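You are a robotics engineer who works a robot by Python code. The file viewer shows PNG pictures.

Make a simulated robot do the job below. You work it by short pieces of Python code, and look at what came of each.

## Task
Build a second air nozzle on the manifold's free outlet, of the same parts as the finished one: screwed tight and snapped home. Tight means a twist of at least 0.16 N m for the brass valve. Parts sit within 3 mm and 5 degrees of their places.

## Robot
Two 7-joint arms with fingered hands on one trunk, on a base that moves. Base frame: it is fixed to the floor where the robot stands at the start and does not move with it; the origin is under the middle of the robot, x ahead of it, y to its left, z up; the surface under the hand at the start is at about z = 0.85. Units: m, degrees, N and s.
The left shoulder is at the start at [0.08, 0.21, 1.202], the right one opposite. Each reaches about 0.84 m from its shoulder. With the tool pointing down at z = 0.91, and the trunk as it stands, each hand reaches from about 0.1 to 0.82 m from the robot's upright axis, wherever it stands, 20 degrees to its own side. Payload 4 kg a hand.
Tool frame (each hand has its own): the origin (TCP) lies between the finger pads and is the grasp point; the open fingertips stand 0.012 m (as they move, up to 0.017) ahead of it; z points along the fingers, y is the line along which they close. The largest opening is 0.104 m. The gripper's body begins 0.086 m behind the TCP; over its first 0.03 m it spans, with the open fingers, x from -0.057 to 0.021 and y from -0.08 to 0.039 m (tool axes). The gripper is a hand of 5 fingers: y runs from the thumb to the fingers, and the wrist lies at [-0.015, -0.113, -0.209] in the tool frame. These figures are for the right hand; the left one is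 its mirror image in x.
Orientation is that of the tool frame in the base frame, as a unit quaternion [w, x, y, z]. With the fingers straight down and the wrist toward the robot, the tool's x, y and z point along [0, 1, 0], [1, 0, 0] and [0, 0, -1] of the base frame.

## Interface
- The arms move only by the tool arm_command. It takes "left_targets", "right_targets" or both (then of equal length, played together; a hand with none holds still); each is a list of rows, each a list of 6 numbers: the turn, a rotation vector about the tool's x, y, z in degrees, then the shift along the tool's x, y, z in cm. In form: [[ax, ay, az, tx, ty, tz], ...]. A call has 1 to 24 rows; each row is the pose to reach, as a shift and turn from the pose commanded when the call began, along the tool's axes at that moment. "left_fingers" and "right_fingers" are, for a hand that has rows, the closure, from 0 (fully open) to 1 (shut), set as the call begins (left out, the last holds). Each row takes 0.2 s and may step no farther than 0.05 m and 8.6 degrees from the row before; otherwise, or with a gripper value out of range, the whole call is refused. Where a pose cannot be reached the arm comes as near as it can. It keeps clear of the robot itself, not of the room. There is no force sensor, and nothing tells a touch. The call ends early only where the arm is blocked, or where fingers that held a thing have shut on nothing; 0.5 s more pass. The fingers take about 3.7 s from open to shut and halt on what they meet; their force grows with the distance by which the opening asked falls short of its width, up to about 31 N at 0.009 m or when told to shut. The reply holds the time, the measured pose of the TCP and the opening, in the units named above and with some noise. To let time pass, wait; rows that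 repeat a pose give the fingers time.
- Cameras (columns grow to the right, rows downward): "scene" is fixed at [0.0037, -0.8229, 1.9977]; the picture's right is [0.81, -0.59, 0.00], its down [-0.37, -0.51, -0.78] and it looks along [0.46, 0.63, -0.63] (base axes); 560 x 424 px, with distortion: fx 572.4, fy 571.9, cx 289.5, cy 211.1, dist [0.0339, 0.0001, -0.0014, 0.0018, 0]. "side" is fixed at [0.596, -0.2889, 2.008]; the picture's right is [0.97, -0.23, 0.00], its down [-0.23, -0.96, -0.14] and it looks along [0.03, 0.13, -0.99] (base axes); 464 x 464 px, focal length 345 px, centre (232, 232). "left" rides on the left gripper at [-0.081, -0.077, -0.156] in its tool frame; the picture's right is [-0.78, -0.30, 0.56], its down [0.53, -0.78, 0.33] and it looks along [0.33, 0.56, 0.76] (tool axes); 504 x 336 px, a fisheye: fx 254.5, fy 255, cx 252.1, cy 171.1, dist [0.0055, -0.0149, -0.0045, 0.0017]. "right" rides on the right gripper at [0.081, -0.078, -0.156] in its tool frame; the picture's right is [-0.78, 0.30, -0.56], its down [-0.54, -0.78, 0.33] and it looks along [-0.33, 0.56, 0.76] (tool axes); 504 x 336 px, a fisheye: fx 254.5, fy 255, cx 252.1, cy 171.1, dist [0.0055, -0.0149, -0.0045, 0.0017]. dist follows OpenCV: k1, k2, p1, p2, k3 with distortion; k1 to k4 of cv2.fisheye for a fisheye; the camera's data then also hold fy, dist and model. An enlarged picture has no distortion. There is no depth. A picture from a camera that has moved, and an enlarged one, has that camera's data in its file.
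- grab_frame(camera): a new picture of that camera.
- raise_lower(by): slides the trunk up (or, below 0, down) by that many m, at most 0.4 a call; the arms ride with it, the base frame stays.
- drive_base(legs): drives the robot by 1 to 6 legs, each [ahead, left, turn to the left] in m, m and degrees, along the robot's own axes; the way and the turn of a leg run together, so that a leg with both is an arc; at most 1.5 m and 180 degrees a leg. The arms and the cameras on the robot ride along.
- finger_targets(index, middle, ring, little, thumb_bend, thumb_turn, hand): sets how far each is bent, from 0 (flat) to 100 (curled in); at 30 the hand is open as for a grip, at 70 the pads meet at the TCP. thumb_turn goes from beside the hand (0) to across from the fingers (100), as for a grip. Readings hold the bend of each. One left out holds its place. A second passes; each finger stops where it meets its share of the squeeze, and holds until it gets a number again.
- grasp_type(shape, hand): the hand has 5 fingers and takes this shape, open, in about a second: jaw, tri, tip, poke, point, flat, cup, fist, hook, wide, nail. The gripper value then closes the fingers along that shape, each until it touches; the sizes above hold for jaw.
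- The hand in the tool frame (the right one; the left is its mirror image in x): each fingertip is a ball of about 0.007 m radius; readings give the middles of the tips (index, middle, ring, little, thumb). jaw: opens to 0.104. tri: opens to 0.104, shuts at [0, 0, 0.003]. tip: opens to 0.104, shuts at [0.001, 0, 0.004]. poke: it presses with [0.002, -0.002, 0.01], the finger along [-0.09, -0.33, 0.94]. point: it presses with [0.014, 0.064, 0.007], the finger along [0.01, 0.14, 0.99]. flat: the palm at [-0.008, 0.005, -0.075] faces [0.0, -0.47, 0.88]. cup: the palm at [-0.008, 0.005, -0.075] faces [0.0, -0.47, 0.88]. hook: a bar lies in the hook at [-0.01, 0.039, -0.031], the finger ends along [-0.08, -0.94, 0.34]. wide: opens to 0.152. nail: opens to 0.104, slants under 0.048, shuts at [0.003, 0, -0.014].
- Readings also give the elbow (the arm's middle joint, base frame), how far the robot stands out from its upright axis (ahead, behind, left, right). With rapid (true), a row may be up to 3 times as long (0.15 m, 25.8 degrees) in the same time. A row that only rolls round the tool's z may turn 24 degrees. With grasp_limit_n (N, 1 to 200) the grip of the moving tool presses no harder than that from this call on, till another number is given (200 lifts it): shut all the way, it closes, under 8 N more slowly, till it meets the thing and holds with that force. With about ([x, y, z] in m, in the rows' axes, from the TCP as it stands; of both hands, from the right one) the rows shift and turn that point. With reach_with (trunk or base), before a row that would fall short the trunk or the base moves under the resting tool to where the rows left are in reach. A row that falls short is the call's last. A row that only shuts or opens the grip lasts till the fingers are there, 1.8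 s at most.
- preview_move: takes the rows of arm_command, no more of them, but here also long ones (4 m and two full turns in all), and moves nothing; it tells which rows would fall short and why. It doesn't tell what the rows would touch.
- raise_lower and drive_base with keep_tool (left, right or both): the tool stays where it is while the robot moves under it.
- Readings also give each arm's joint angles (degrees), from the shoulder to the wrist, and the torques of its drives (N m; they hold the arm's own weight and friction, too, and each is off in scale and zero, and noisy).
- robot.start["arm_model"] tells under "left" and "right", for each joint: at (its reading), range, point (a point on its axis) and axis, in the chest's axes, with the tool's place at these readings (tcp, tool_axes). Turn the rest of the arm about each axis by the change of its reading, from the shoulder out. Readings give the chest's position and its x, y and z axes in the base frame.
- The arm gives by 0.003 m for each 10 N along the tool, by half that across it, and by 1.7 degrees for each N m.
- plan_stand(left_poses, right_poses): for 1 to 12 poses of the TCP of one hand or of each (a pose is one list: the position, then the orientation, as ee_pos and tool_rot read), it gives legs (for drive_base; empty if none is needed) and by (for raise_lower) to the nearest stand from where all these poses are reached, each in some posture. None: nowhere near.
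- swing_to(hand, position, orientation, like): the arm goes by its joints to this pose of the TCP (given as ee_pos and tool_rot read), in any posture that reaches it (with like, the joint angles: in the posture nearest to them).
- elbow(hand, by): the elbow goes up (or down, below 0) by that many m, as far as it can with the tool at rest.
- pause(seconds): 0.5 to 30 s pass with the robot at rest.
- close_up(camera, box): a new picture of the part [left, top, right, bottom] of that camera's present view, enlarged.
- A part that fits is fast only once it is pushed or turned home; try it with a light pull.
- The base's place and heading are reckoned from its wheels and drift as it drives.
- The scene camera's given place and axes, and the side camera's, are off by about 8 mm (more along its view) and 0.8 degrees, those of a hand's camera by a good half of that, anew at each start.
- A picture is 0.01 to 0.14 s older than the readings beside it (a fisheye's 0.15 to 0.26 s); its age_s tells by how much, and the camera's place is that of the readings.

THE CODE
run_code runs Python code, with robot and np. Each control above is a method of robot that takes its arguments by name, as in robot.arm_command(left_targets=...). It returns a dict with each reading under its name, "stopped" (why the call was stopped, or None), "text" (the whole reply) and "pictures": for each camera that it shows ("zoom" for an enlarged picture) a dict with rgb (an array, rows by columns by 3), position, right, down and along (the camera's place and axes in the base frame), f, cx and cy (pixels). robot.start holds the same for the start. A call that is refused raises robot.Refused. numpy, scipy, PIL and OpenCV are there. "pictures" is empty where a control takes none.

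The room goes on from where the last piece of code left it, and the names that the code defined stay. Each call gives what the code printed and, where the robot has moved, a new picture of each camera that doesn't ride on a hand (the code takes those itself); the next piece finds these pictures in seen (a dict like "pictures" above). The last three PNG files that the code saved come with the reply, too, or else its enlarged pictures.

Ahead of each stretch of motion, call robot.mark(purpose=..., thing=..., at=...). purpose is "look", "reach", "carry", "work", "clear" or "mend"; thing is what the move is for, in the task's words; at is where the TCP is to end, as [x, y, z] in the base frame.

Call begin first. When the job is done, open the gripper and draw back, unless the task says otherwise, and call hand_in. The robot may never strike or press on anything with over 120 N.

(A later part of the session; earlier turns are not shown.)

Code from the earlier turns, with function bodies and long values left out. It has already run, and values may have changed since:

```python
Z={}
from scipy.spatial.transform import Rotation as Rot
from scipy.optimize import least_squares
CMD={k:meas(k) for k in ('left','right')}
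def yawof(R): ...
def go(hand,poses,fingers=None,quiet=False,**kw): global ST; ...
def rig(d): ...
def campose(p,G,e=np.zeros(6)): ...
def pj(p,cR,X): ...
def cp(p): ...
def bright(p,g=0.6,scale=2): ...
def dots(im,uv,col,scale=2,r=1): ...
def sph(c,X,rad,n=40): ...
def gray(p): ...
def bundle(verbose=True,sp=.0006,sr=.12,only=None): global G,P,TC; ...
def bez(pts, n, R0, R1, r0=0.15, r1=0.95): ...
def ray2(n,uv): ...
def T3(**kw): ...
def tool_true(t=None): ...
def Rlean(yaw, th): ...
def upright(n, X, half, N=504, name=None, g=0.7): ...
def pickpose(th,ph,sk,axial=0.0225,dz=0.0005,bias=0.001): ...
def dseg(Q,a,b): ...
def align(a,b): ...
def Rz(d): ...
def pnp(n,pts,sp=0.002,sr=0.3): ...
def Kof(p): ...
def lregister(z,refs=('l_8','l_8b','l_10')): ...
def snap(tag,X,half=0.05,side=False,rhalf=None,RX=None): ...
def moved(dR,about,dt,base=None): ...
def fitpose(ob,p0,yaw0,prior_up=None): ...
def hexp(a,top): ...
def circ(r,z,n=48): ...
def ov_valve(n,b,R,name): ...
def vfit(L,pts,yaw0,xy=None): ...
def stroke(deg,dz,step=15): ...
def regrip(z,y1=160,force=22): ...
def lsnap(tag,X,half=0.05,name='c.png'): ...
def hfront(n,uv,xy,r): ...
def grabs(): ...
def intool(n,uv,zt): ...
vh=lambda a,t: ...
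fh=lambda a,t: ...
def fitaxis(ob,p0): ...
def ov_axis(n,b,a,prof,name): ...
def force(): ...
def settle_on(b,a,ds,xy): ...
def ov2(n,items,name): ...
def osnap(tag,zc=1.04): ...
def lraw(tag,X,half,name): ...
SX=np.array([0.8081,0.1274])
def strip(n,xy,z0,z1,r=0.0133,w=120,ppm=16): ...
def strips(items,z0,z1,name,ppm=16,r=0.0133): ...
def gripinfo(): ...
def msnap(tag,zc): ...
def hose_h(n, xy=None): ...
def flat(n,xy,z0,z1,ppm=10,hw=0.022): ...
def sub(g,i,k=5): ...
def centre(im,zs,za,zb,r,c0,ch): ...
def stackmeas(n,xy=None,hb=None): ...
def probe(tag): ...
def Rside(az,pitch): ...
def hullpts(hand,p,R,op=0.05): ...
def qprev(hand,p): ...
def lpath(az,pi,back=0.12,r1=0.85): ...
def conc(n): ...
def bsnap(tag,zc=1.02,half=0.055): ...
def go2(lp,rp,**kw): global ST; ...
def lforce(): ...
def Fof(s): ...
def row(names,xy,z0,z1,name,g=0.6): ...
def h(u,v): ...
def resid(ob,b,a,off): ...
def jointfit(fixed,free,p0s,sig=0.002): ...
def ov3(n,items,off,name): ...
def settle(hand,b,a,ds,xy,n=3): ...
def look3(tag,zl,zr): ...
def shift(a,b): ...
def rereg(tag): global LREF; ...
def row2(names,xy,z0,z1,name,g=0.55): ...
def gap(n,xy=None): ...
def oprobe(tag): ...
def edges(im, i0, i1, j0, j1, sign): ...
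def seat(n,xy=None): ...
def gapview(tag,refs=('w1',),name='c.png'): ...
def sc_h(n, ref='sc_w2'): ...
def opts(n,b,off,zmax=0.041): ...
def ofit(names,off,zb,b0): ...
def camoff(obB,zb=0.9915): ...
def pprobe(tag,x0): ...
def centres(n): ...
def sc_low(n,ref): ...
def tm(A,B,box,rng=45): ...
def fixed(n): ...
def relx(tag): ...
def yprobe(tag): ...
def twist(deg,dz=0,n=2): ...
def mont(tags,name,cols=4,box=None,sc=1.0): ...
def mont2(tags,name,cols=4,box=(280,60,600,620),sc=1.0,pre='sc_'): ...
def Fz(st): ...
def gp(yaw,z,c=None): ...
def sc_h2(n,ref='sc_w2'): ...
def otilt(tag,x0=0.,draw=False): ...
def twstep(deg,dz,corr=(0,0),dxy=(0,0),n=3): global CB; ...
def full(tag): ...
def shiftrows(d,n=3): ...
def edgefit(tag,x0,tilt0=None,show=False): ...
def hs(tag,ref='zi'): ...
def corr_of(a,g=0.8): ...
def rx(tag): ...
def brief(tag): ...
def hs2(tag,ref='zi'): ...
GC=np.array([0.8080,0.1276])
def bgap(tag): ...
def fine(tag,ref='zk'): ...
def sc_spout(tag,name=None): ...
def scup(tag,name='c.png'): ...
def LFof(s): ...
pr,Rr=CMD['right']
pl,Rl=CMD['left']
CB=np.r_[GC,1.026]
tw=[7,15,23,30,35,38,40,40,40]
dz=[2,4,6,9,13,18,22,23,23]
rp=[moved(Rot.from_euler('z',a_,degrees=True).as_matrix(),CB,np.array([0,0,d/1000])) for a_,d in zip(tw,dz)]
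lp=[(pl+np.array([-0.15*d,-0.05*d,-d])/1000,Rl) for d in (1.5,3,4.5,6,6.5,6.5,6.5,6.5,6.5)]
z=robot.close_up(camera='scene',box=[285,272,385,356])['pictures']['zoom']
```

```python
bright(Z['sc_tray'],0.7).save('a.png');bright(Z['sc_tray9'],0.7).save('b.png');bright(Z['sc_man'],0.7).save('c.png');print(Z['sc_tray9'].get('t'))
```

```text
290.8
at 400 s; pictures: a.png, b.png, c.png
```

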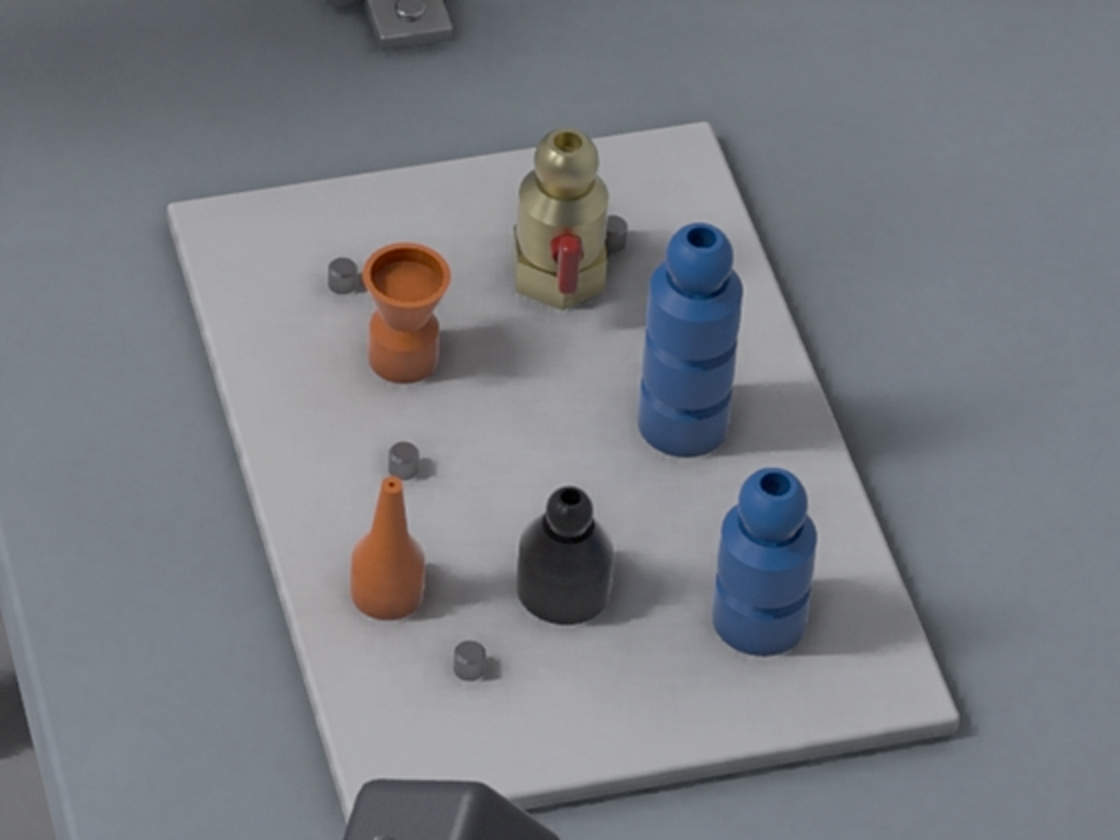

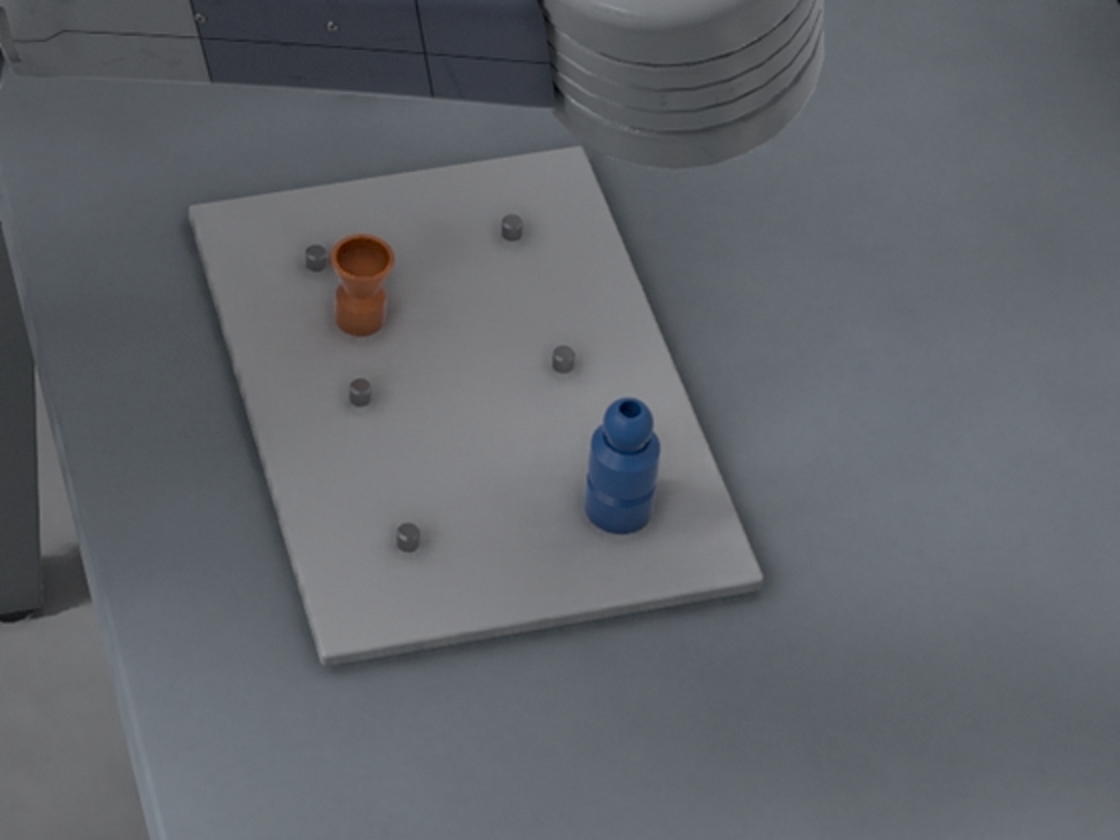

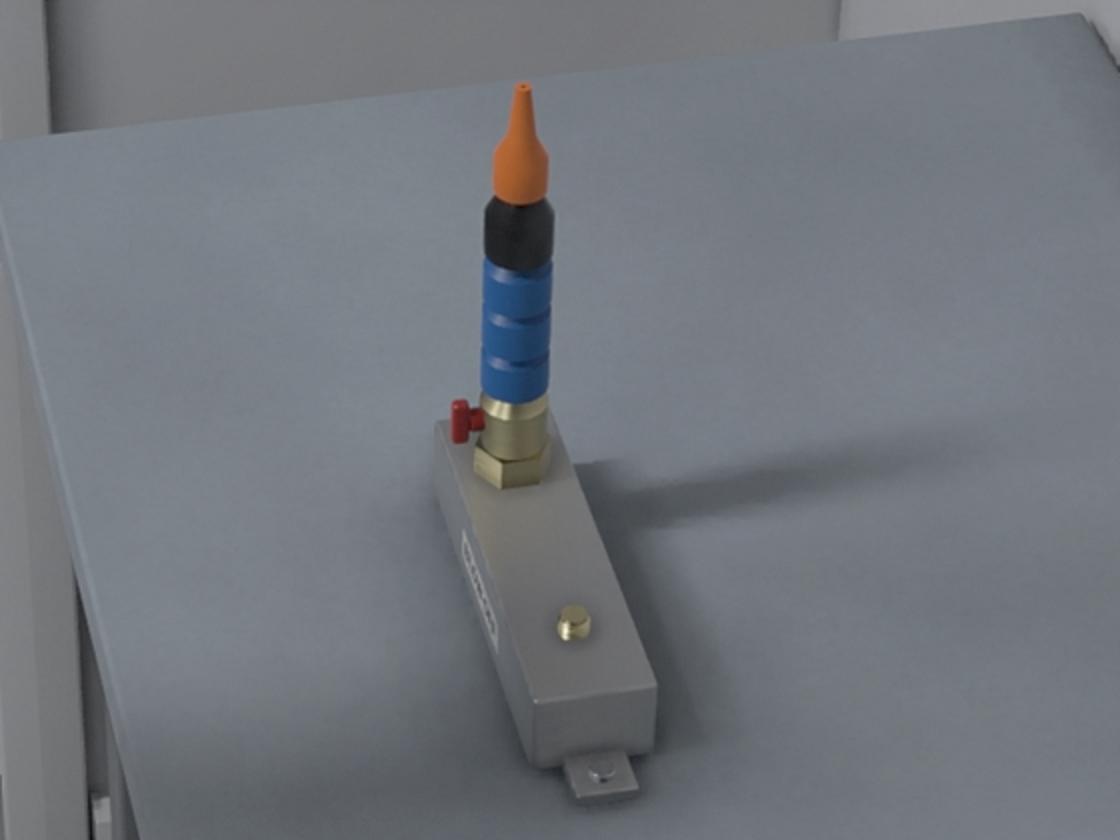

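```python
pl,Rl=CMD['left'];pr,Rr=CMD['right'];print(pl)
lz=[0.994,0.998,1.003,1.009,1.015,1.019,1.020,1.020]
lp=[(np.r_[pl[:2]+np.array([0.0003,-0.0003])*min(1,(i+1)/2),z],Rl) for i,z in enumerate(lz)]
rp=[(pr+[0,0,d/1000],Rr) for d in (2,5,9,14,18,20,20,20)]
print(qprev('left',lp),qprev('right',rp))
robot.mark(purpose='mend',thing='blue hose',at=[float(v) for v in lp[-1][0]])
go2(lp,rp)
force();lforce();look3('G4',1.04,0.98);scup('G4')
```

```text
[0.8062 0.1309 0.9895]
every row is in reach every row is in reach
t=401.6 left pos [0.8064 0.1318 1.0208] err_mm [-0.1  1.2  0.8] rot_err [ 0.05 -0.2   0.01] yaw 48.0 open 0.0184 stopped None
   q [-22.5, 1.0, -32.4, 110.2, 112.2, 55.4, -33.1] tau [-0.84, 4.32, 0.77, 6.87, -1.05, -0.49, -0.11] chest z 1.2016
t=401.6 right pos [0.8092 0.1267 1.0749] err_mm [ 1.   0.4 -1.3] rot_err [-0.03  0.23 -0.02] yaw 106.0 open 0.0138 stopped None
   q [32.1, 90.0, -72.6, 78.5, 117.8, -87.0, -55.8] tau [-0.7, 11.52, 5.37, 0.94, 0.66, 0.68, -0.11] chest z 1.2016
force by hand [-2.5 -1.3  4.8]
force by left [ 2.7 -0.4  0.2]
at 402 s; pictures: scene, side, a.png, b.png, c.png
```

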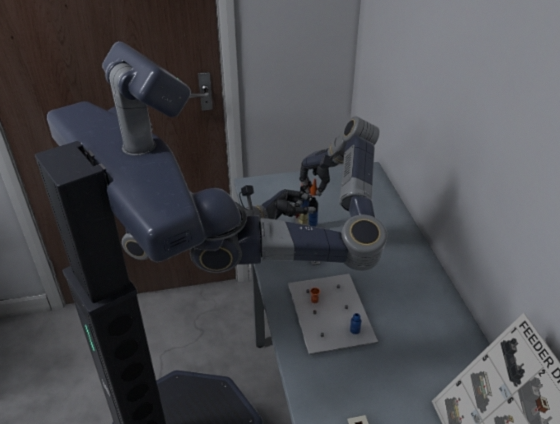

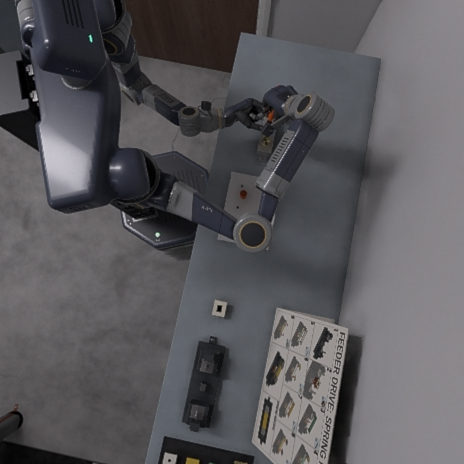

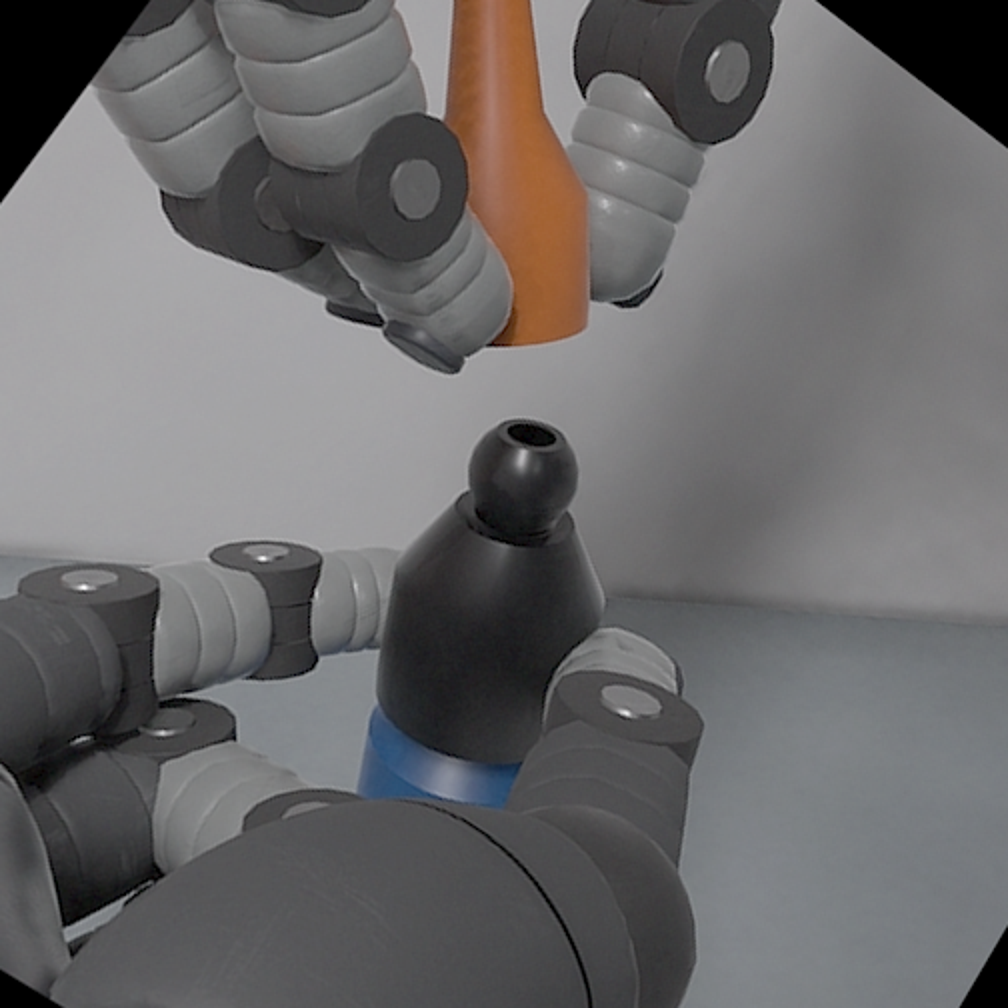

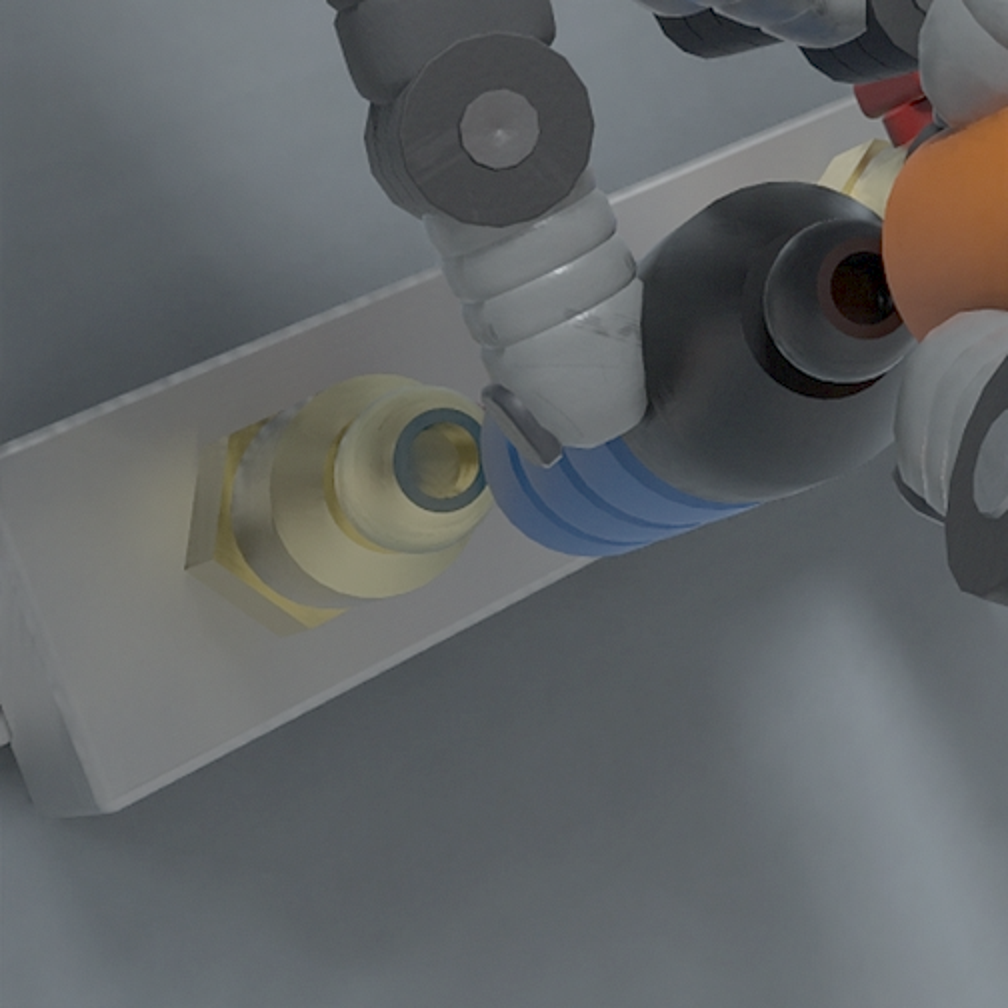

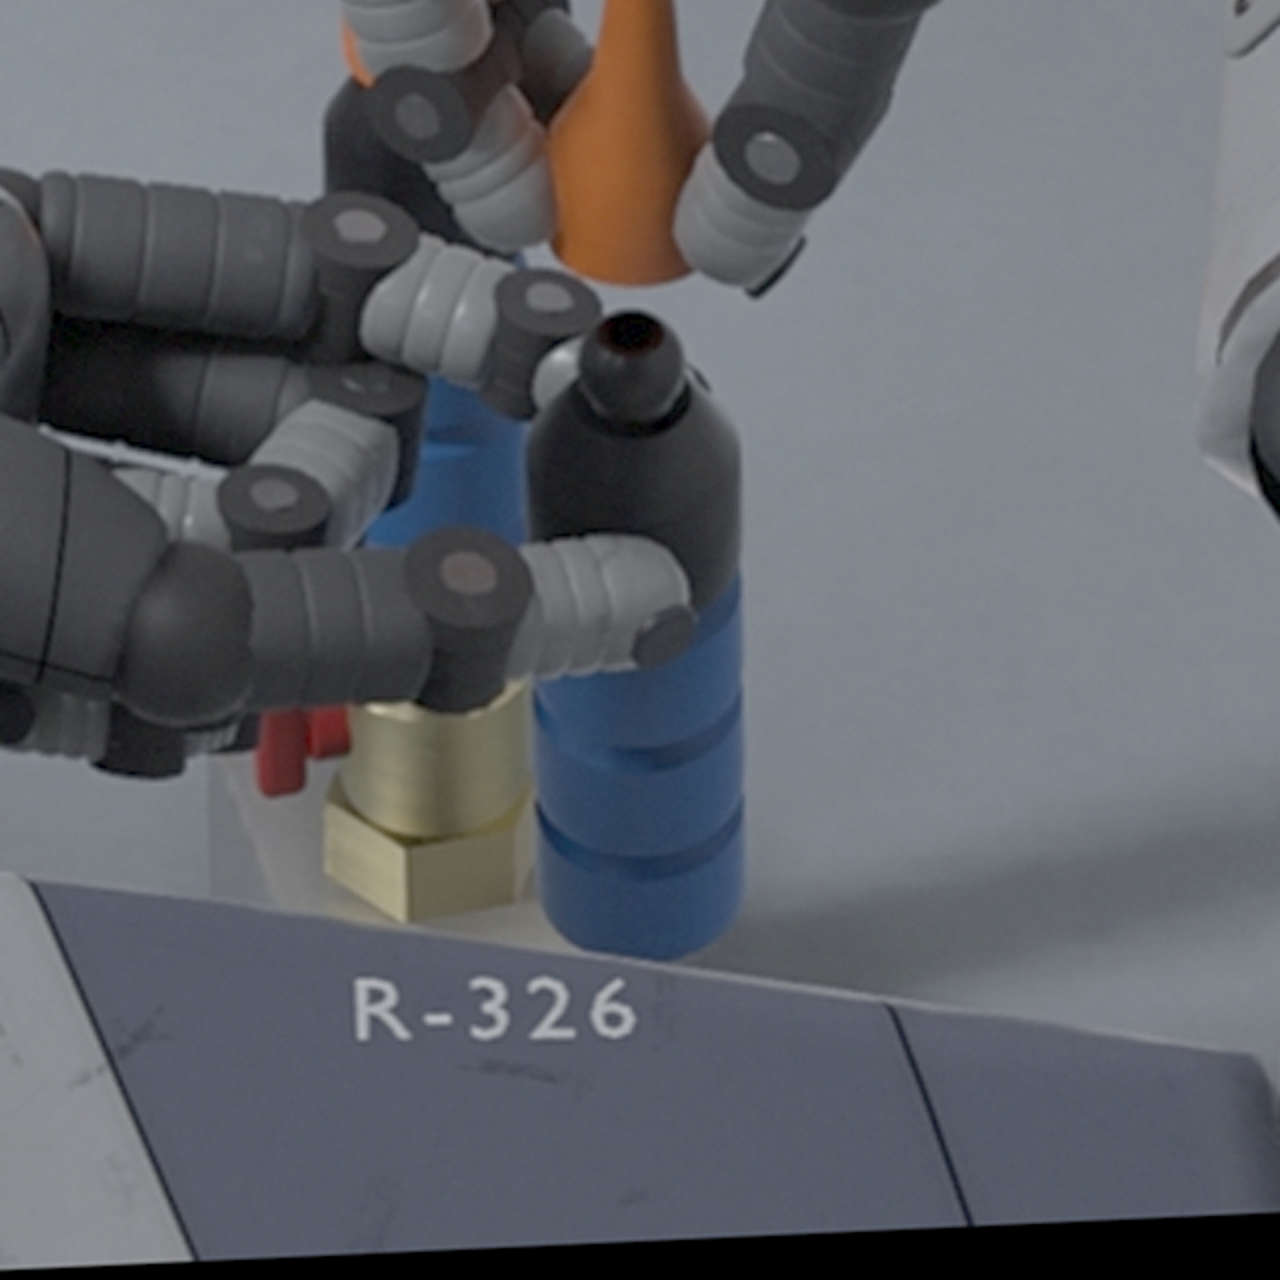

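```python
def rayof(n,u,v,s=2):
    p=Z[n];c,R=cp(p);d=R@np.array([((u+0.5)/s-0.5-p['cx'])/p['f'],((v+0.5)/s-0.5-p['cy'])/p['f'],1]);return c,d/np.linalg.norm(d)
def axfit(balls,sil):
    def res_(x):
        B=x[:3];a=np.r_[x[3:5],1];a/=np.linalg.norm(a);o=[]
        for n,u,v in balls:
            c,d=rayof(n,u,v);o+=list(np.cross(B-c,d))
        for n,u,v,sg in sil:
            c,d=rayof(n,u,v);m=np.cross(d,a);m/=np.linalg.norm(m);o.append((c-B)@m-sg*0.0133)
        return np.array(o)*1000
    r=least_squares(res_,np.r_[SX,1.04,0,0],x_scale=[.001,.001,.001,.02,.02]);print(r.x[:3].round(4),np.degrees(np.arctan(r.x[3:])).round(1),r.fun.round(1));return r.x
x3=axfit([('l_G3u',501,515),('sc_G3u',634,478)],[('l_G3u',397,660,-1),('l_G3u',400,755,-1),('l_G3u',403,860,-1),('l_G3u',607,650,1),('sc_G3u',528,600,-1),('sc_G3u',740,600,1),('sc_G3u',532,980,-1),('sc_G3u',740,980,1),('r_G3',300,624,1),('r_G3',420,591,1),('r_G3',225,440,-1)])
x4=axfit([('l_G4u',523,474),('sc_G4u',631,362),('r_G4',845,303)],[('l_G4u',391,595,-1),('l_G4u',379,675,-1),('l_G4u',361,785,-1),('sc_G4u',527,480,-1),('sc_G4u',740,480,1),('sc_G4u',538,870,-1),('sc_G4u',745,870,1),('r_G4',640,547,1),('r_G4',740,511,1),('r_G4',830,479,1)])
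for n,u,v in (('r_G4',443,459),):
    c,d=rayof(n,u,v)
    for z_ in (0.952,0.954,0.956,0.958): print(z_,(c+d*(z_-c[2])/d[2]).round(4))
```

```text
[0.8073 0.1278 1.0264] [0.1 0.1] [-0.1 -0.4  0.1 -0.4  0.2 -0.1 -0.1 -0.  -0.  -0.1  0.3  0.1  0.5  0.5 -0.7 -0.9  0.1]
[0.8054 0.1261 1.0454] [-7.2 -7.3] [-0.   0.5 -0.4  0.1 -0.3 -0.2  0.4 -0.2  0.   0.2  0.1 -0.3  0.4  0.1  0.3  0.2 -0.4 -0.4 -0.3]
0.952 [0.8056 0.1263 0.952 ]
0.954 [0.8053 0.1256 0.954 ]
0.956 [0.8049 0.1249 0.956 ]
0.958 [0.8045 0.1243 0.958 ]
at 402 s; pictures: none, as the robot has not moved
```

```python
def lfix(xf,tgt,n=4):
    a=np.r_[xf[3:5],1];a/=np.linalg.norm(a);rv=np.cross(a,[0,0,1.]);rv=rv/np.linalg.norm(rv)*np.arccos(a[2])
    d=np.array(tgt)-xf[:3]
    return [moved(Rot.from_rotvec(rv*k).as_matrix(),xf[:3],d*np.array([k,k,min(1,2*k) if d[2]>0 else k]),base=CMD['left']) for k in list(np.linspace(1/n,1,n))+[1,1]]
lp=lfix(x4,(0.8069,0.1273,1.0475))
print(qprev('left',lp),lp[-1])
robot.mark(purpose='mend',thing='blue hose',at=[float(v) for v in lp[-1][0]])
go('left',lp)
lforce();look3('G5',1.04,0.98);scup('G5')
```

```text
every row is in reach (array([0.8048, 0.1285, 1.0218]), array([[-0.2007,  0.6581,  0.7257],
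       [-0.0558,  0.7319, -0.6792],
       [-0.9781, -0.1768, -0.1101]]))
t=403.0 left pos [0.8043 0.129  1.0218] err_mm [-0.5  0.5  0. ] rot_err [ 0.24 -0.04  0.15] yaw 48.2 open 0.0183 stopped None
   q [-23.3, 3.9, -32.5, 112.8, 122.6, 61.7, -33.5] tau [-0.75, 4.67, 0.88, 6.71, -0.93, -0.6, -0.2] chest z 1.2016
force by left [ 4.7 -1.7 -0.5]
at 403 s; pictures: scene, side, a.png, b.png, c.png
```

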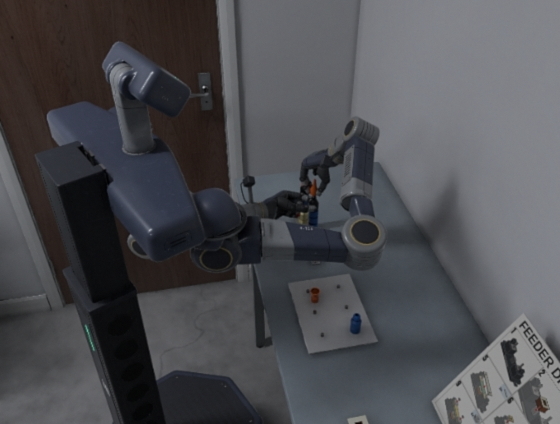

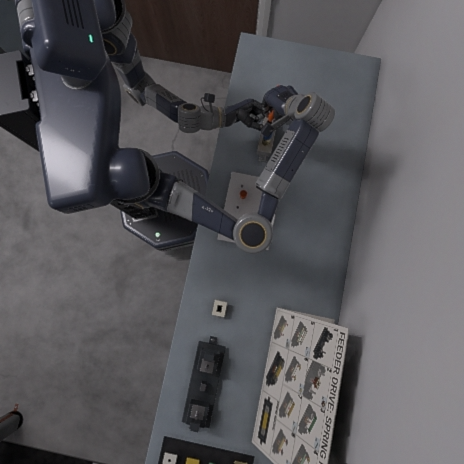

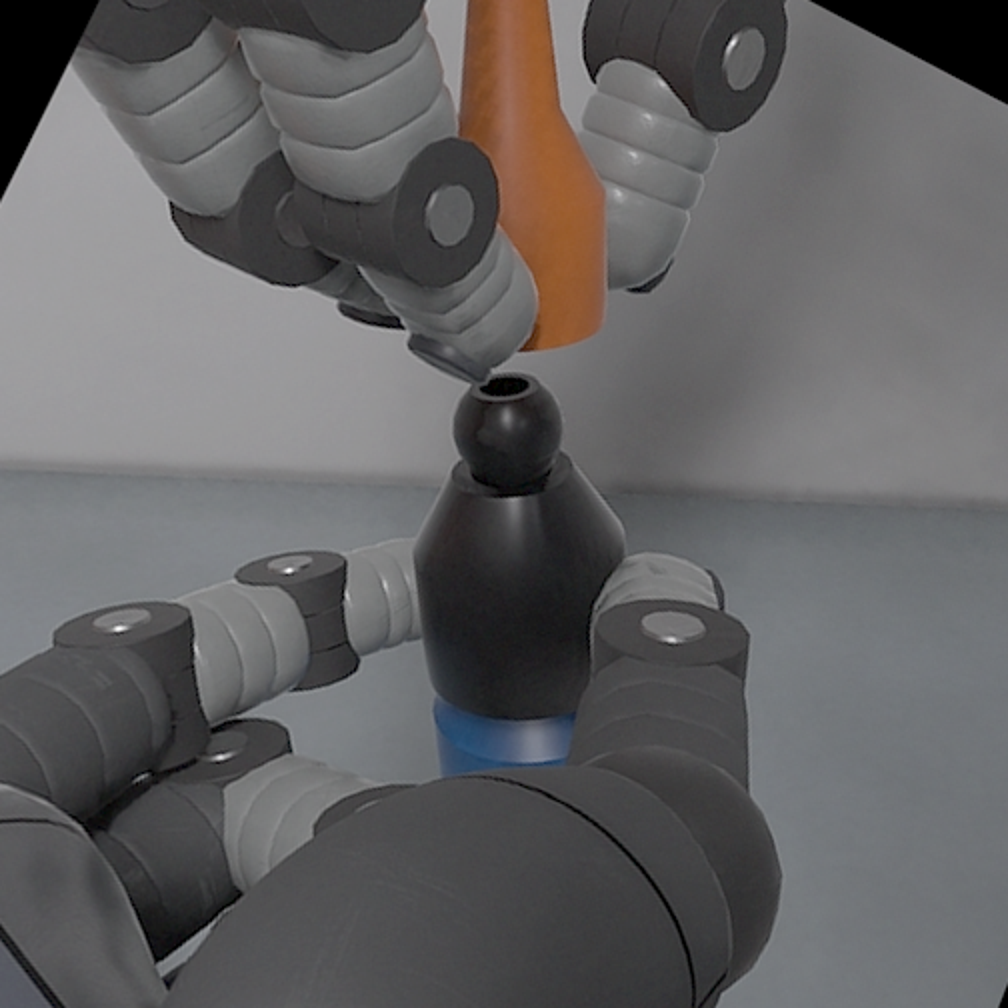

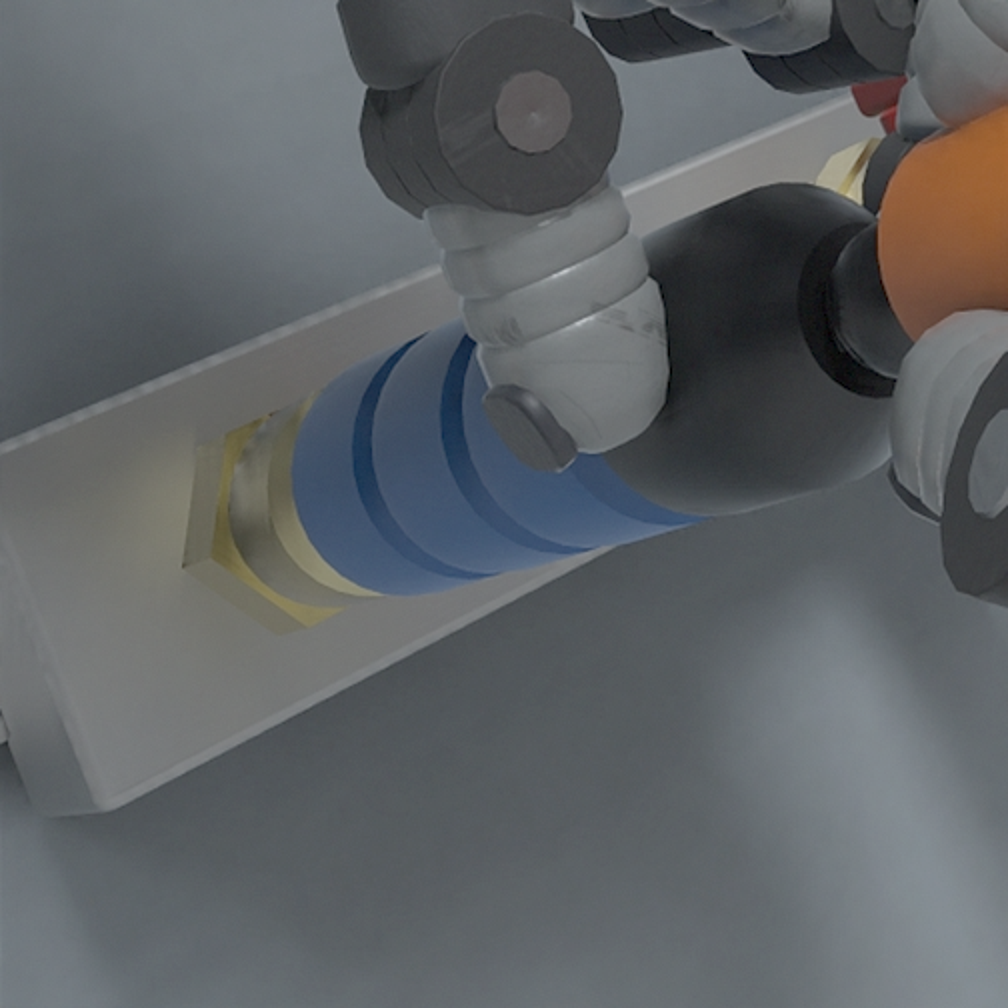

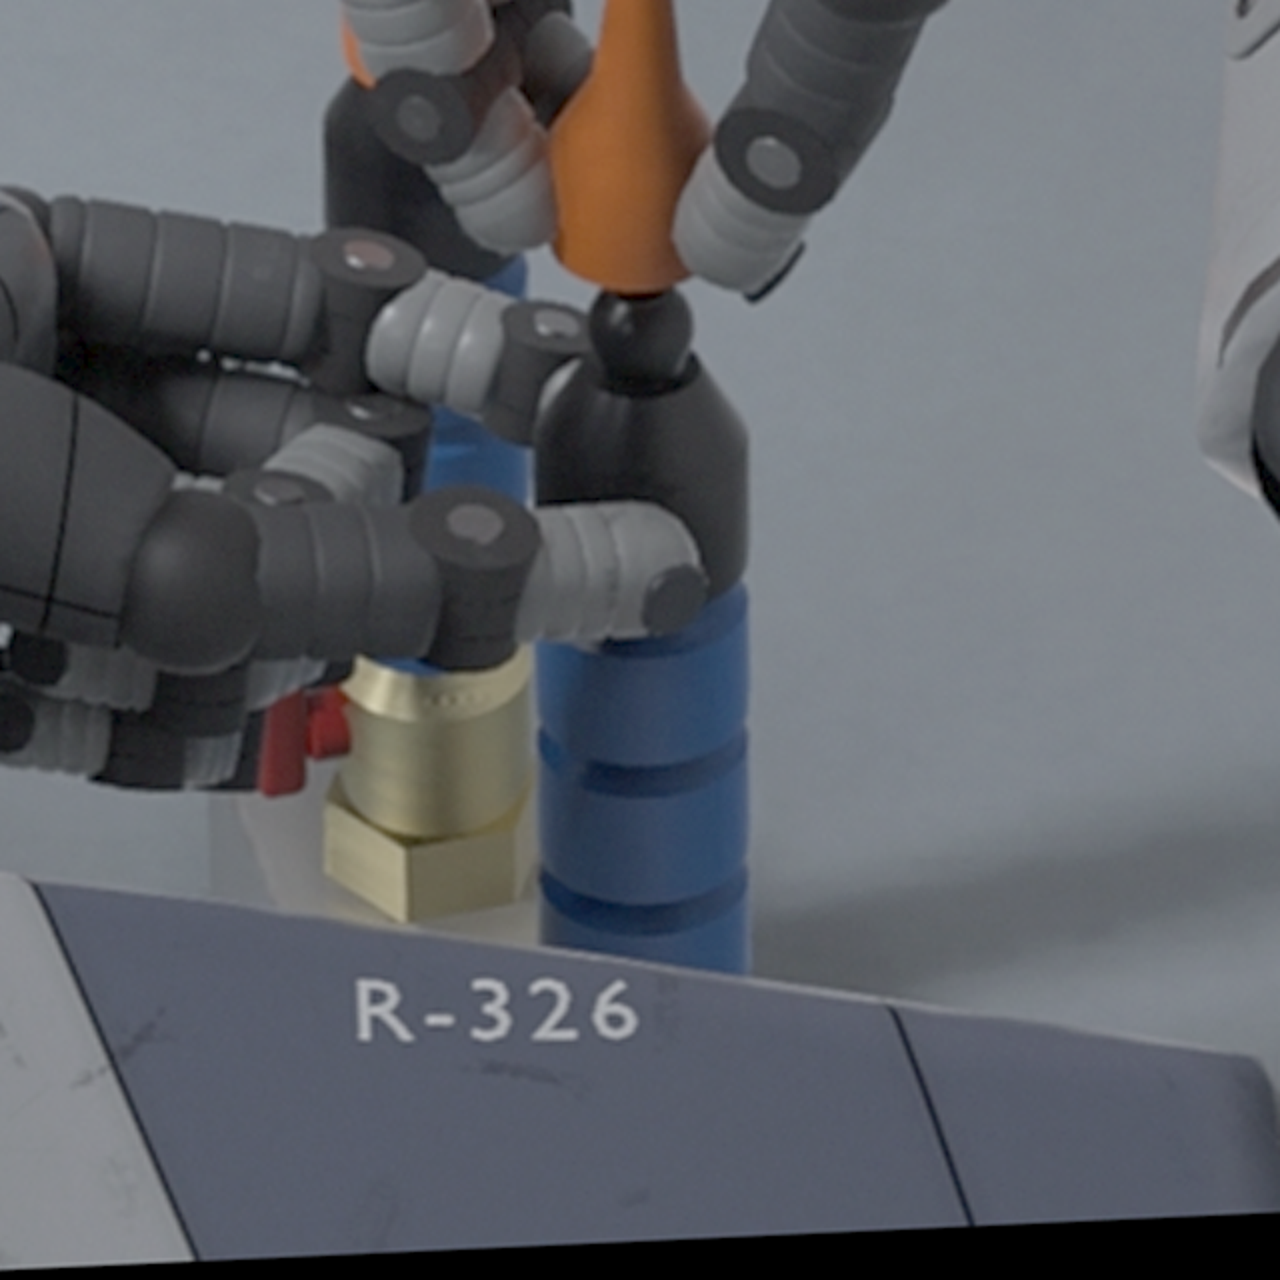

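```python
x5=axfit([('l_G5u',508,430),('sc_G5u',641,330)],[('l_G5u',416,580,-1),('l_G5u',427,665,-1),('l_G5u',440,765,-1),('sc_G5u',535,450,-1),('sc_G5u',748,450,1),('sc_G5u',541,920,-1),('sc_G5u',748,930,1),('r_G5',500,575,1),('r_G5',680,526,1),('r_G5',800,494,1),('r_G5',380,354,-1),('r_G5',670,226,-1)])
print('mouth',x5[:3]-0.091*np.r_[x5[3:],1],'ref',x3[:3]-0.091*np.r_[x3[3:],1])
```

```text
[0.8075 0.1268 1.0498] [2.9 3.9] [-0.  -0.4  0.2 -0.4  0.2 -0.2 -0.   0.   0.1  0.4  0.   0.4 -0.1 -0.4 -0.5 -0.5  0.2  0.2]
mouth [0.803  0.1205 0.9588] ref [0.8071 0.1277 0.9354]
at 403 s; pictures: none, as the robot has not moved
```

```python
pl,Rl=CMD['left']
lp=[(pl+np.array(d)/1000,Rl) for d in ((1.5,2.8,-1),(3.0,5.5,-2.5),(3.7,6.8,-4),(3.7,6.8,-6),(3.7,6.8,-6))]
robot.mark(purpose='mend',thing='blue hose',at=[float(v) for v in lp[-1][0]])
go('left',lp)
lforce();look3('G6',1.04,0.98);scup('G6')
```

```text
t=404.1 left pos [0.8079 0.1355 1.0168] err_mm [-0.6  0.2  1. ] rot_err [ 0.13 -0.1   0.12] yaw 48.2 open 0.0183 stopped None
   q [-22.2, 2.4, -31.6, 112.8, 122.7, 59.2, -33.6] tau [-1.13, 4.19, 0.58, 6.61, -0.99, -0.6, -0.12] chest z 1.2016
force by left [ 2.8 -1.1 -0.2]
at 404 s; pictures: scene, side, a.png, b.png, c.png
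```

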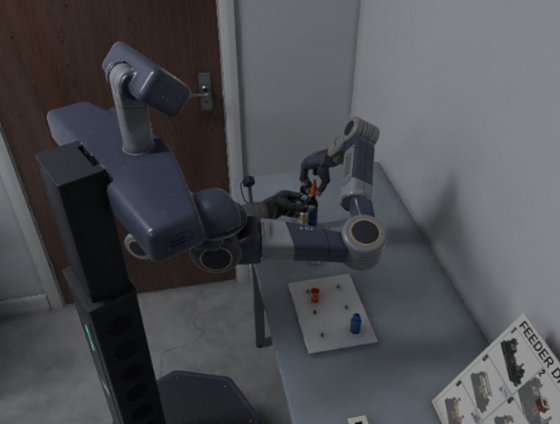

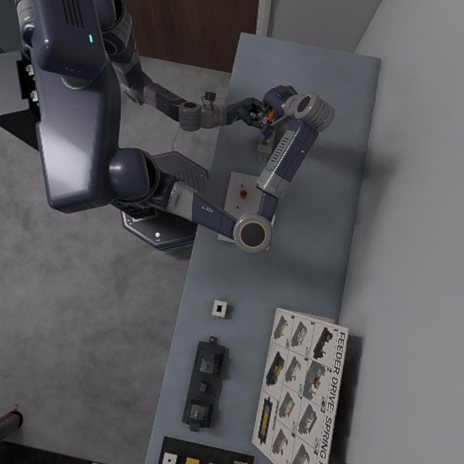

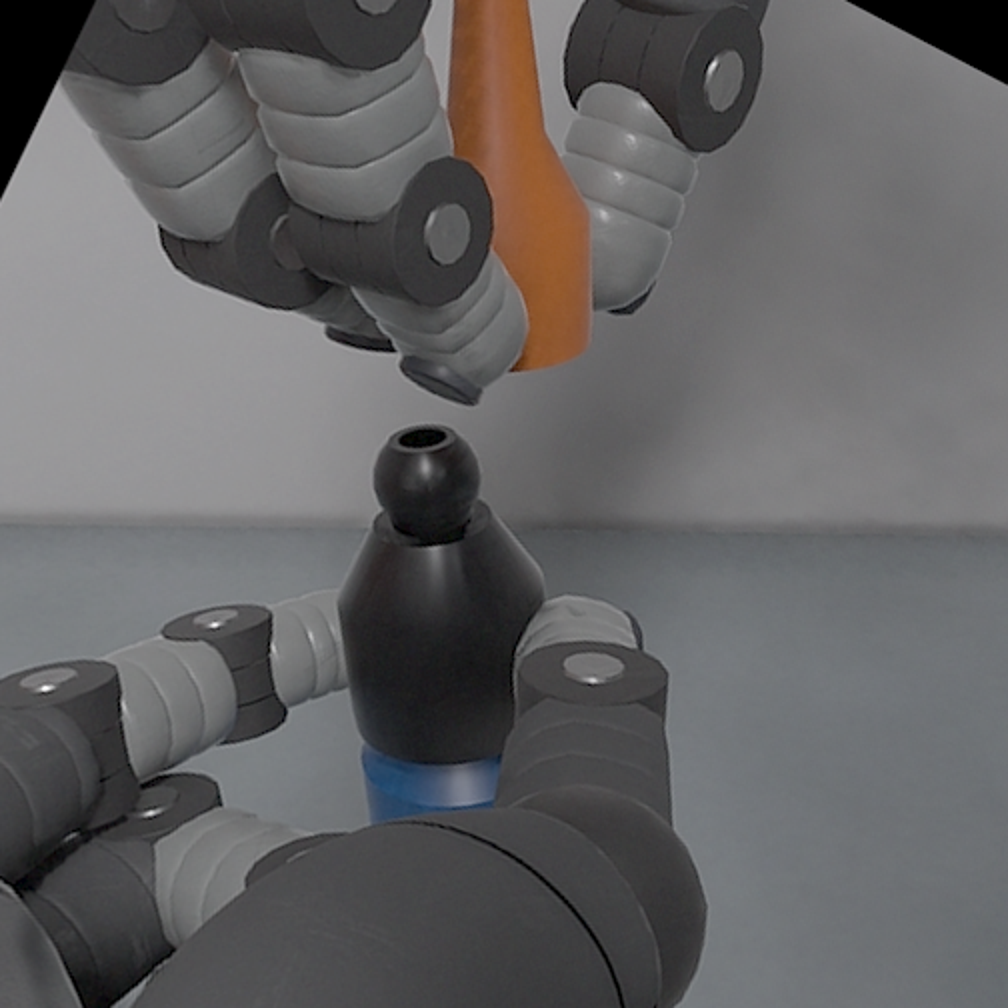

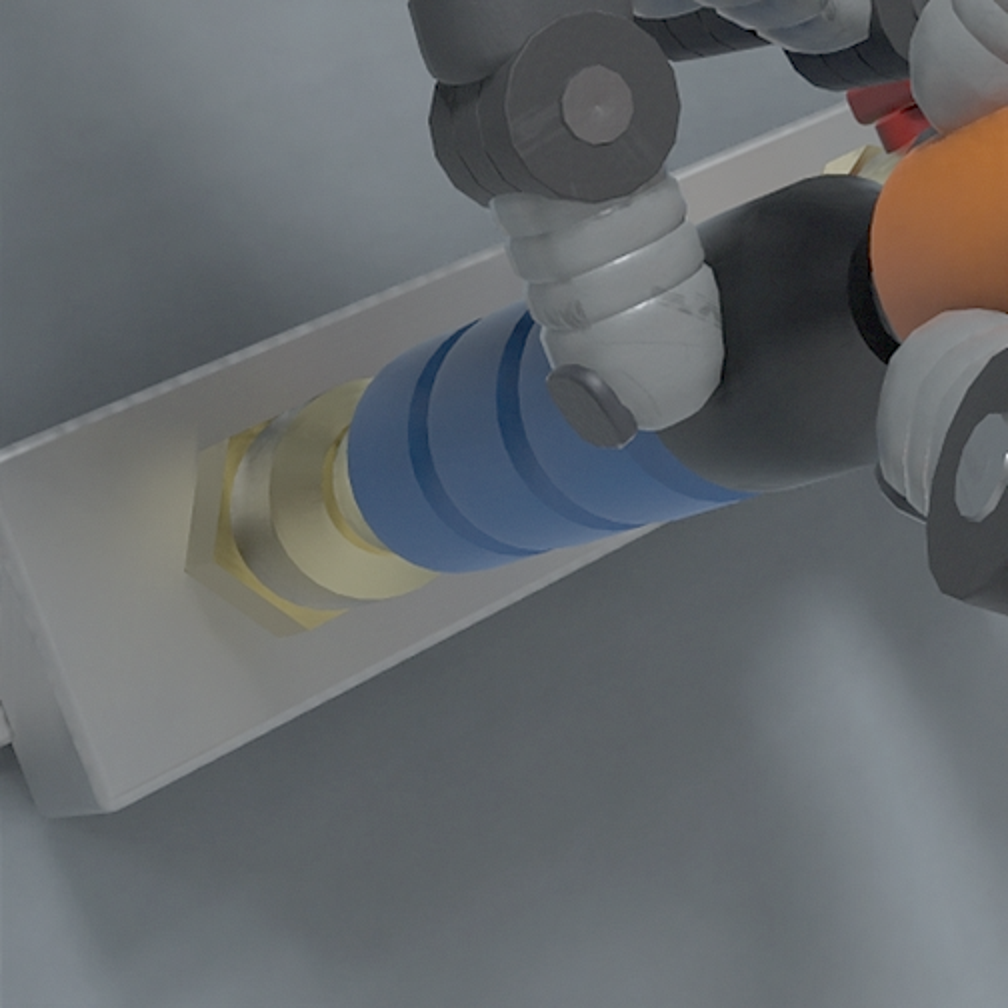

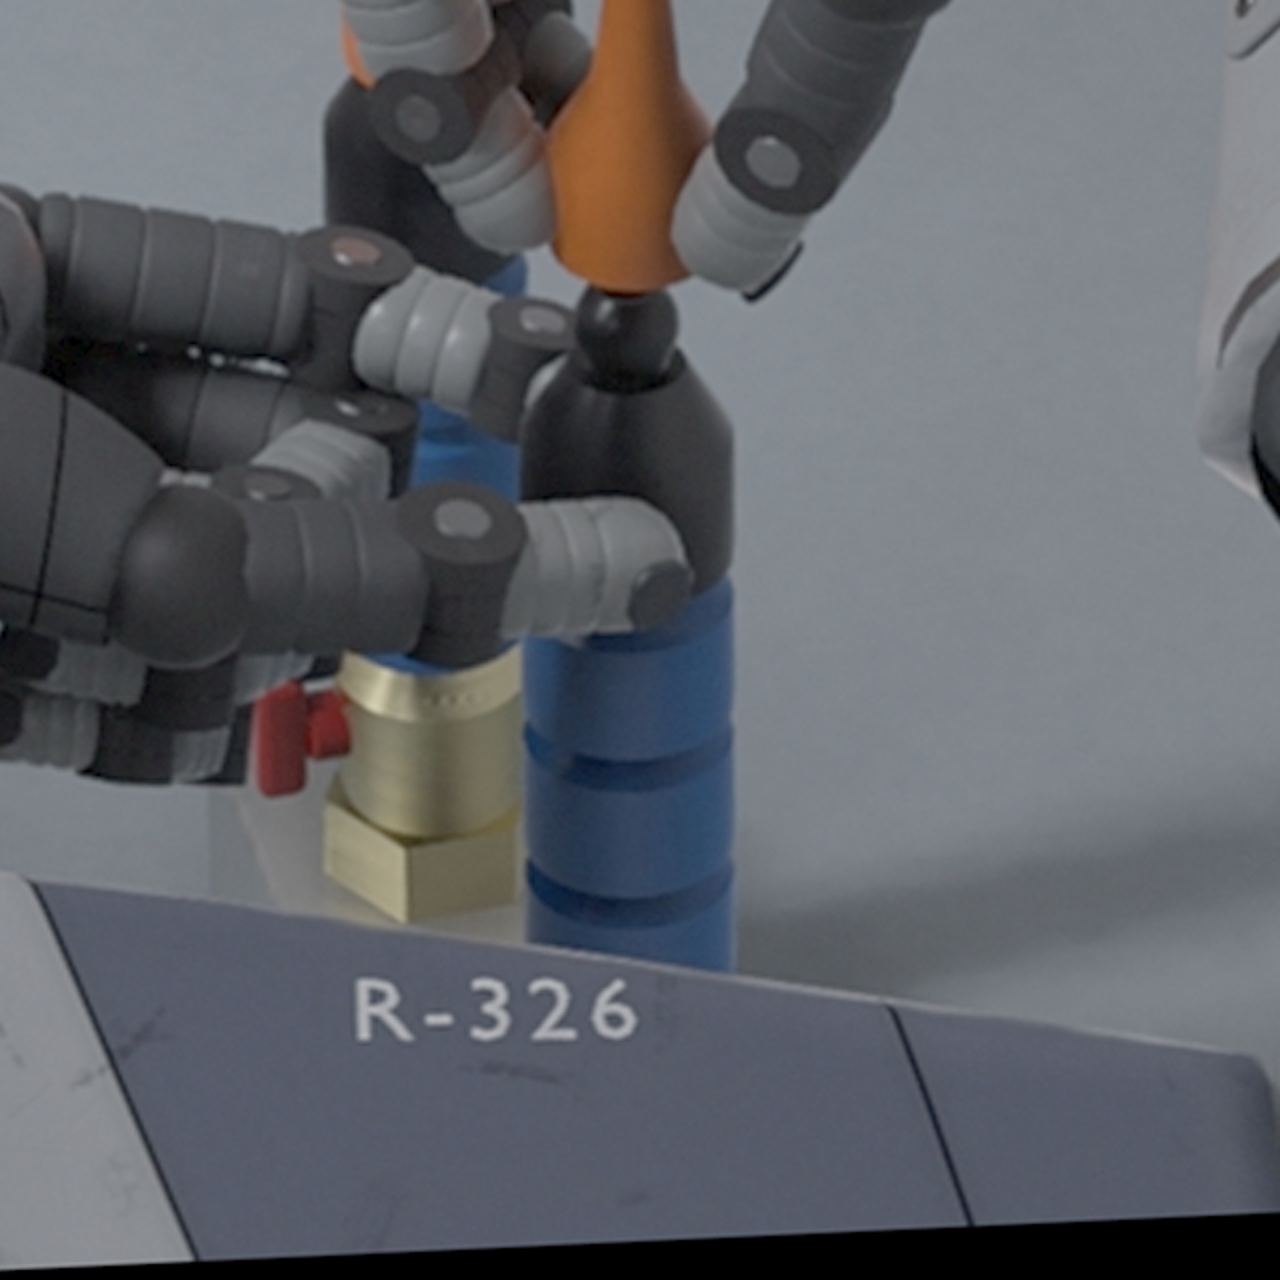

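```python
x6=axfit([('l_G6u',427,480),('sc_G6u',627,325)],[('l_G6u',339,625,-1),('l_G6u',352,710,-1),('l_G6u',369,810,-1),('sc_G6u',521,450,-1),('sc_G6u',734,450,1),('sc_G6u',527,920,-1),('sc_G6u',735,930,1),('r_G6',540,553,1),('r_G6',720,503,1),('r_G6',850,472,1),('r_G6',440,334,-1),('r_G6',730,213,-1)])
M=x6[:3]-0.091*np.r_[x6[3:],1];print('mouth',M)
a=np.r_[x6[3:5],1];a/=np.linalg.norm(a);rv=np.cross(a,[0,0,1.]);rv=rv/np.linalg.norm(rv)*np.arccos(a[2])
d=np.array([0.8069,0.1273,0.9355])-M
lp=[moved(Rot.from_rotvec(rv*kr).as_matrix(),M,d*np.array([kx,kx,kz]),base=CMD['left']) for kr,kx,kz in ((0,0.7,0.15),(0.1,1,0.33),(0.35,1,0.5),(0.7,1,0.66),(0.95,1,0.83),(1,1,1),(1,1,1))]
print(qprev('left',lp))
assert np.linalg.norm(d[:2])<0.003
robot.mark(purpose='mend',thing='blue hose',at=[float(v) for v in lp[-1][0]])
go('left',lp)
lforce();look3('G7',1.03,0.98);scup('G7');print(hs2('G7'))
```

```text
[0.8127 0.1357 1.0425] [3.4 4.4] [-0.1 -0.2 -0.1 -0.3 -0.  -0.2 -0.1 -0.2 -0.2  0.4  0.2  0.6  0.5 -0.4 -0.6 -0.3 -0.3 -0.1]
mouth [0.8072 0.1288 0.9515]
every row is in reach
t=406.0 left pos [0.8037 0.1297 1.002 ] err_mm [-0.7  0.8  2. ] rot_err [ 0.05 -0.31  0.3 ] yaw 48.4 open 0.019 stopped None
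   q [-22.9, 0.3, -32.4, 109.0, 114.0, 56.4, -29.7] tau [-0.94, 4.22, 0.62, 7.15, -0.83, -0.59, -0.17] chest z 1.2016
force by left [ 2.8 -1.1 -0.4]
(np.float64(0.18), np.float64(0.75), 0.94)
at 406 s; pictures: scene, side, a.png, b.png, c.png
```

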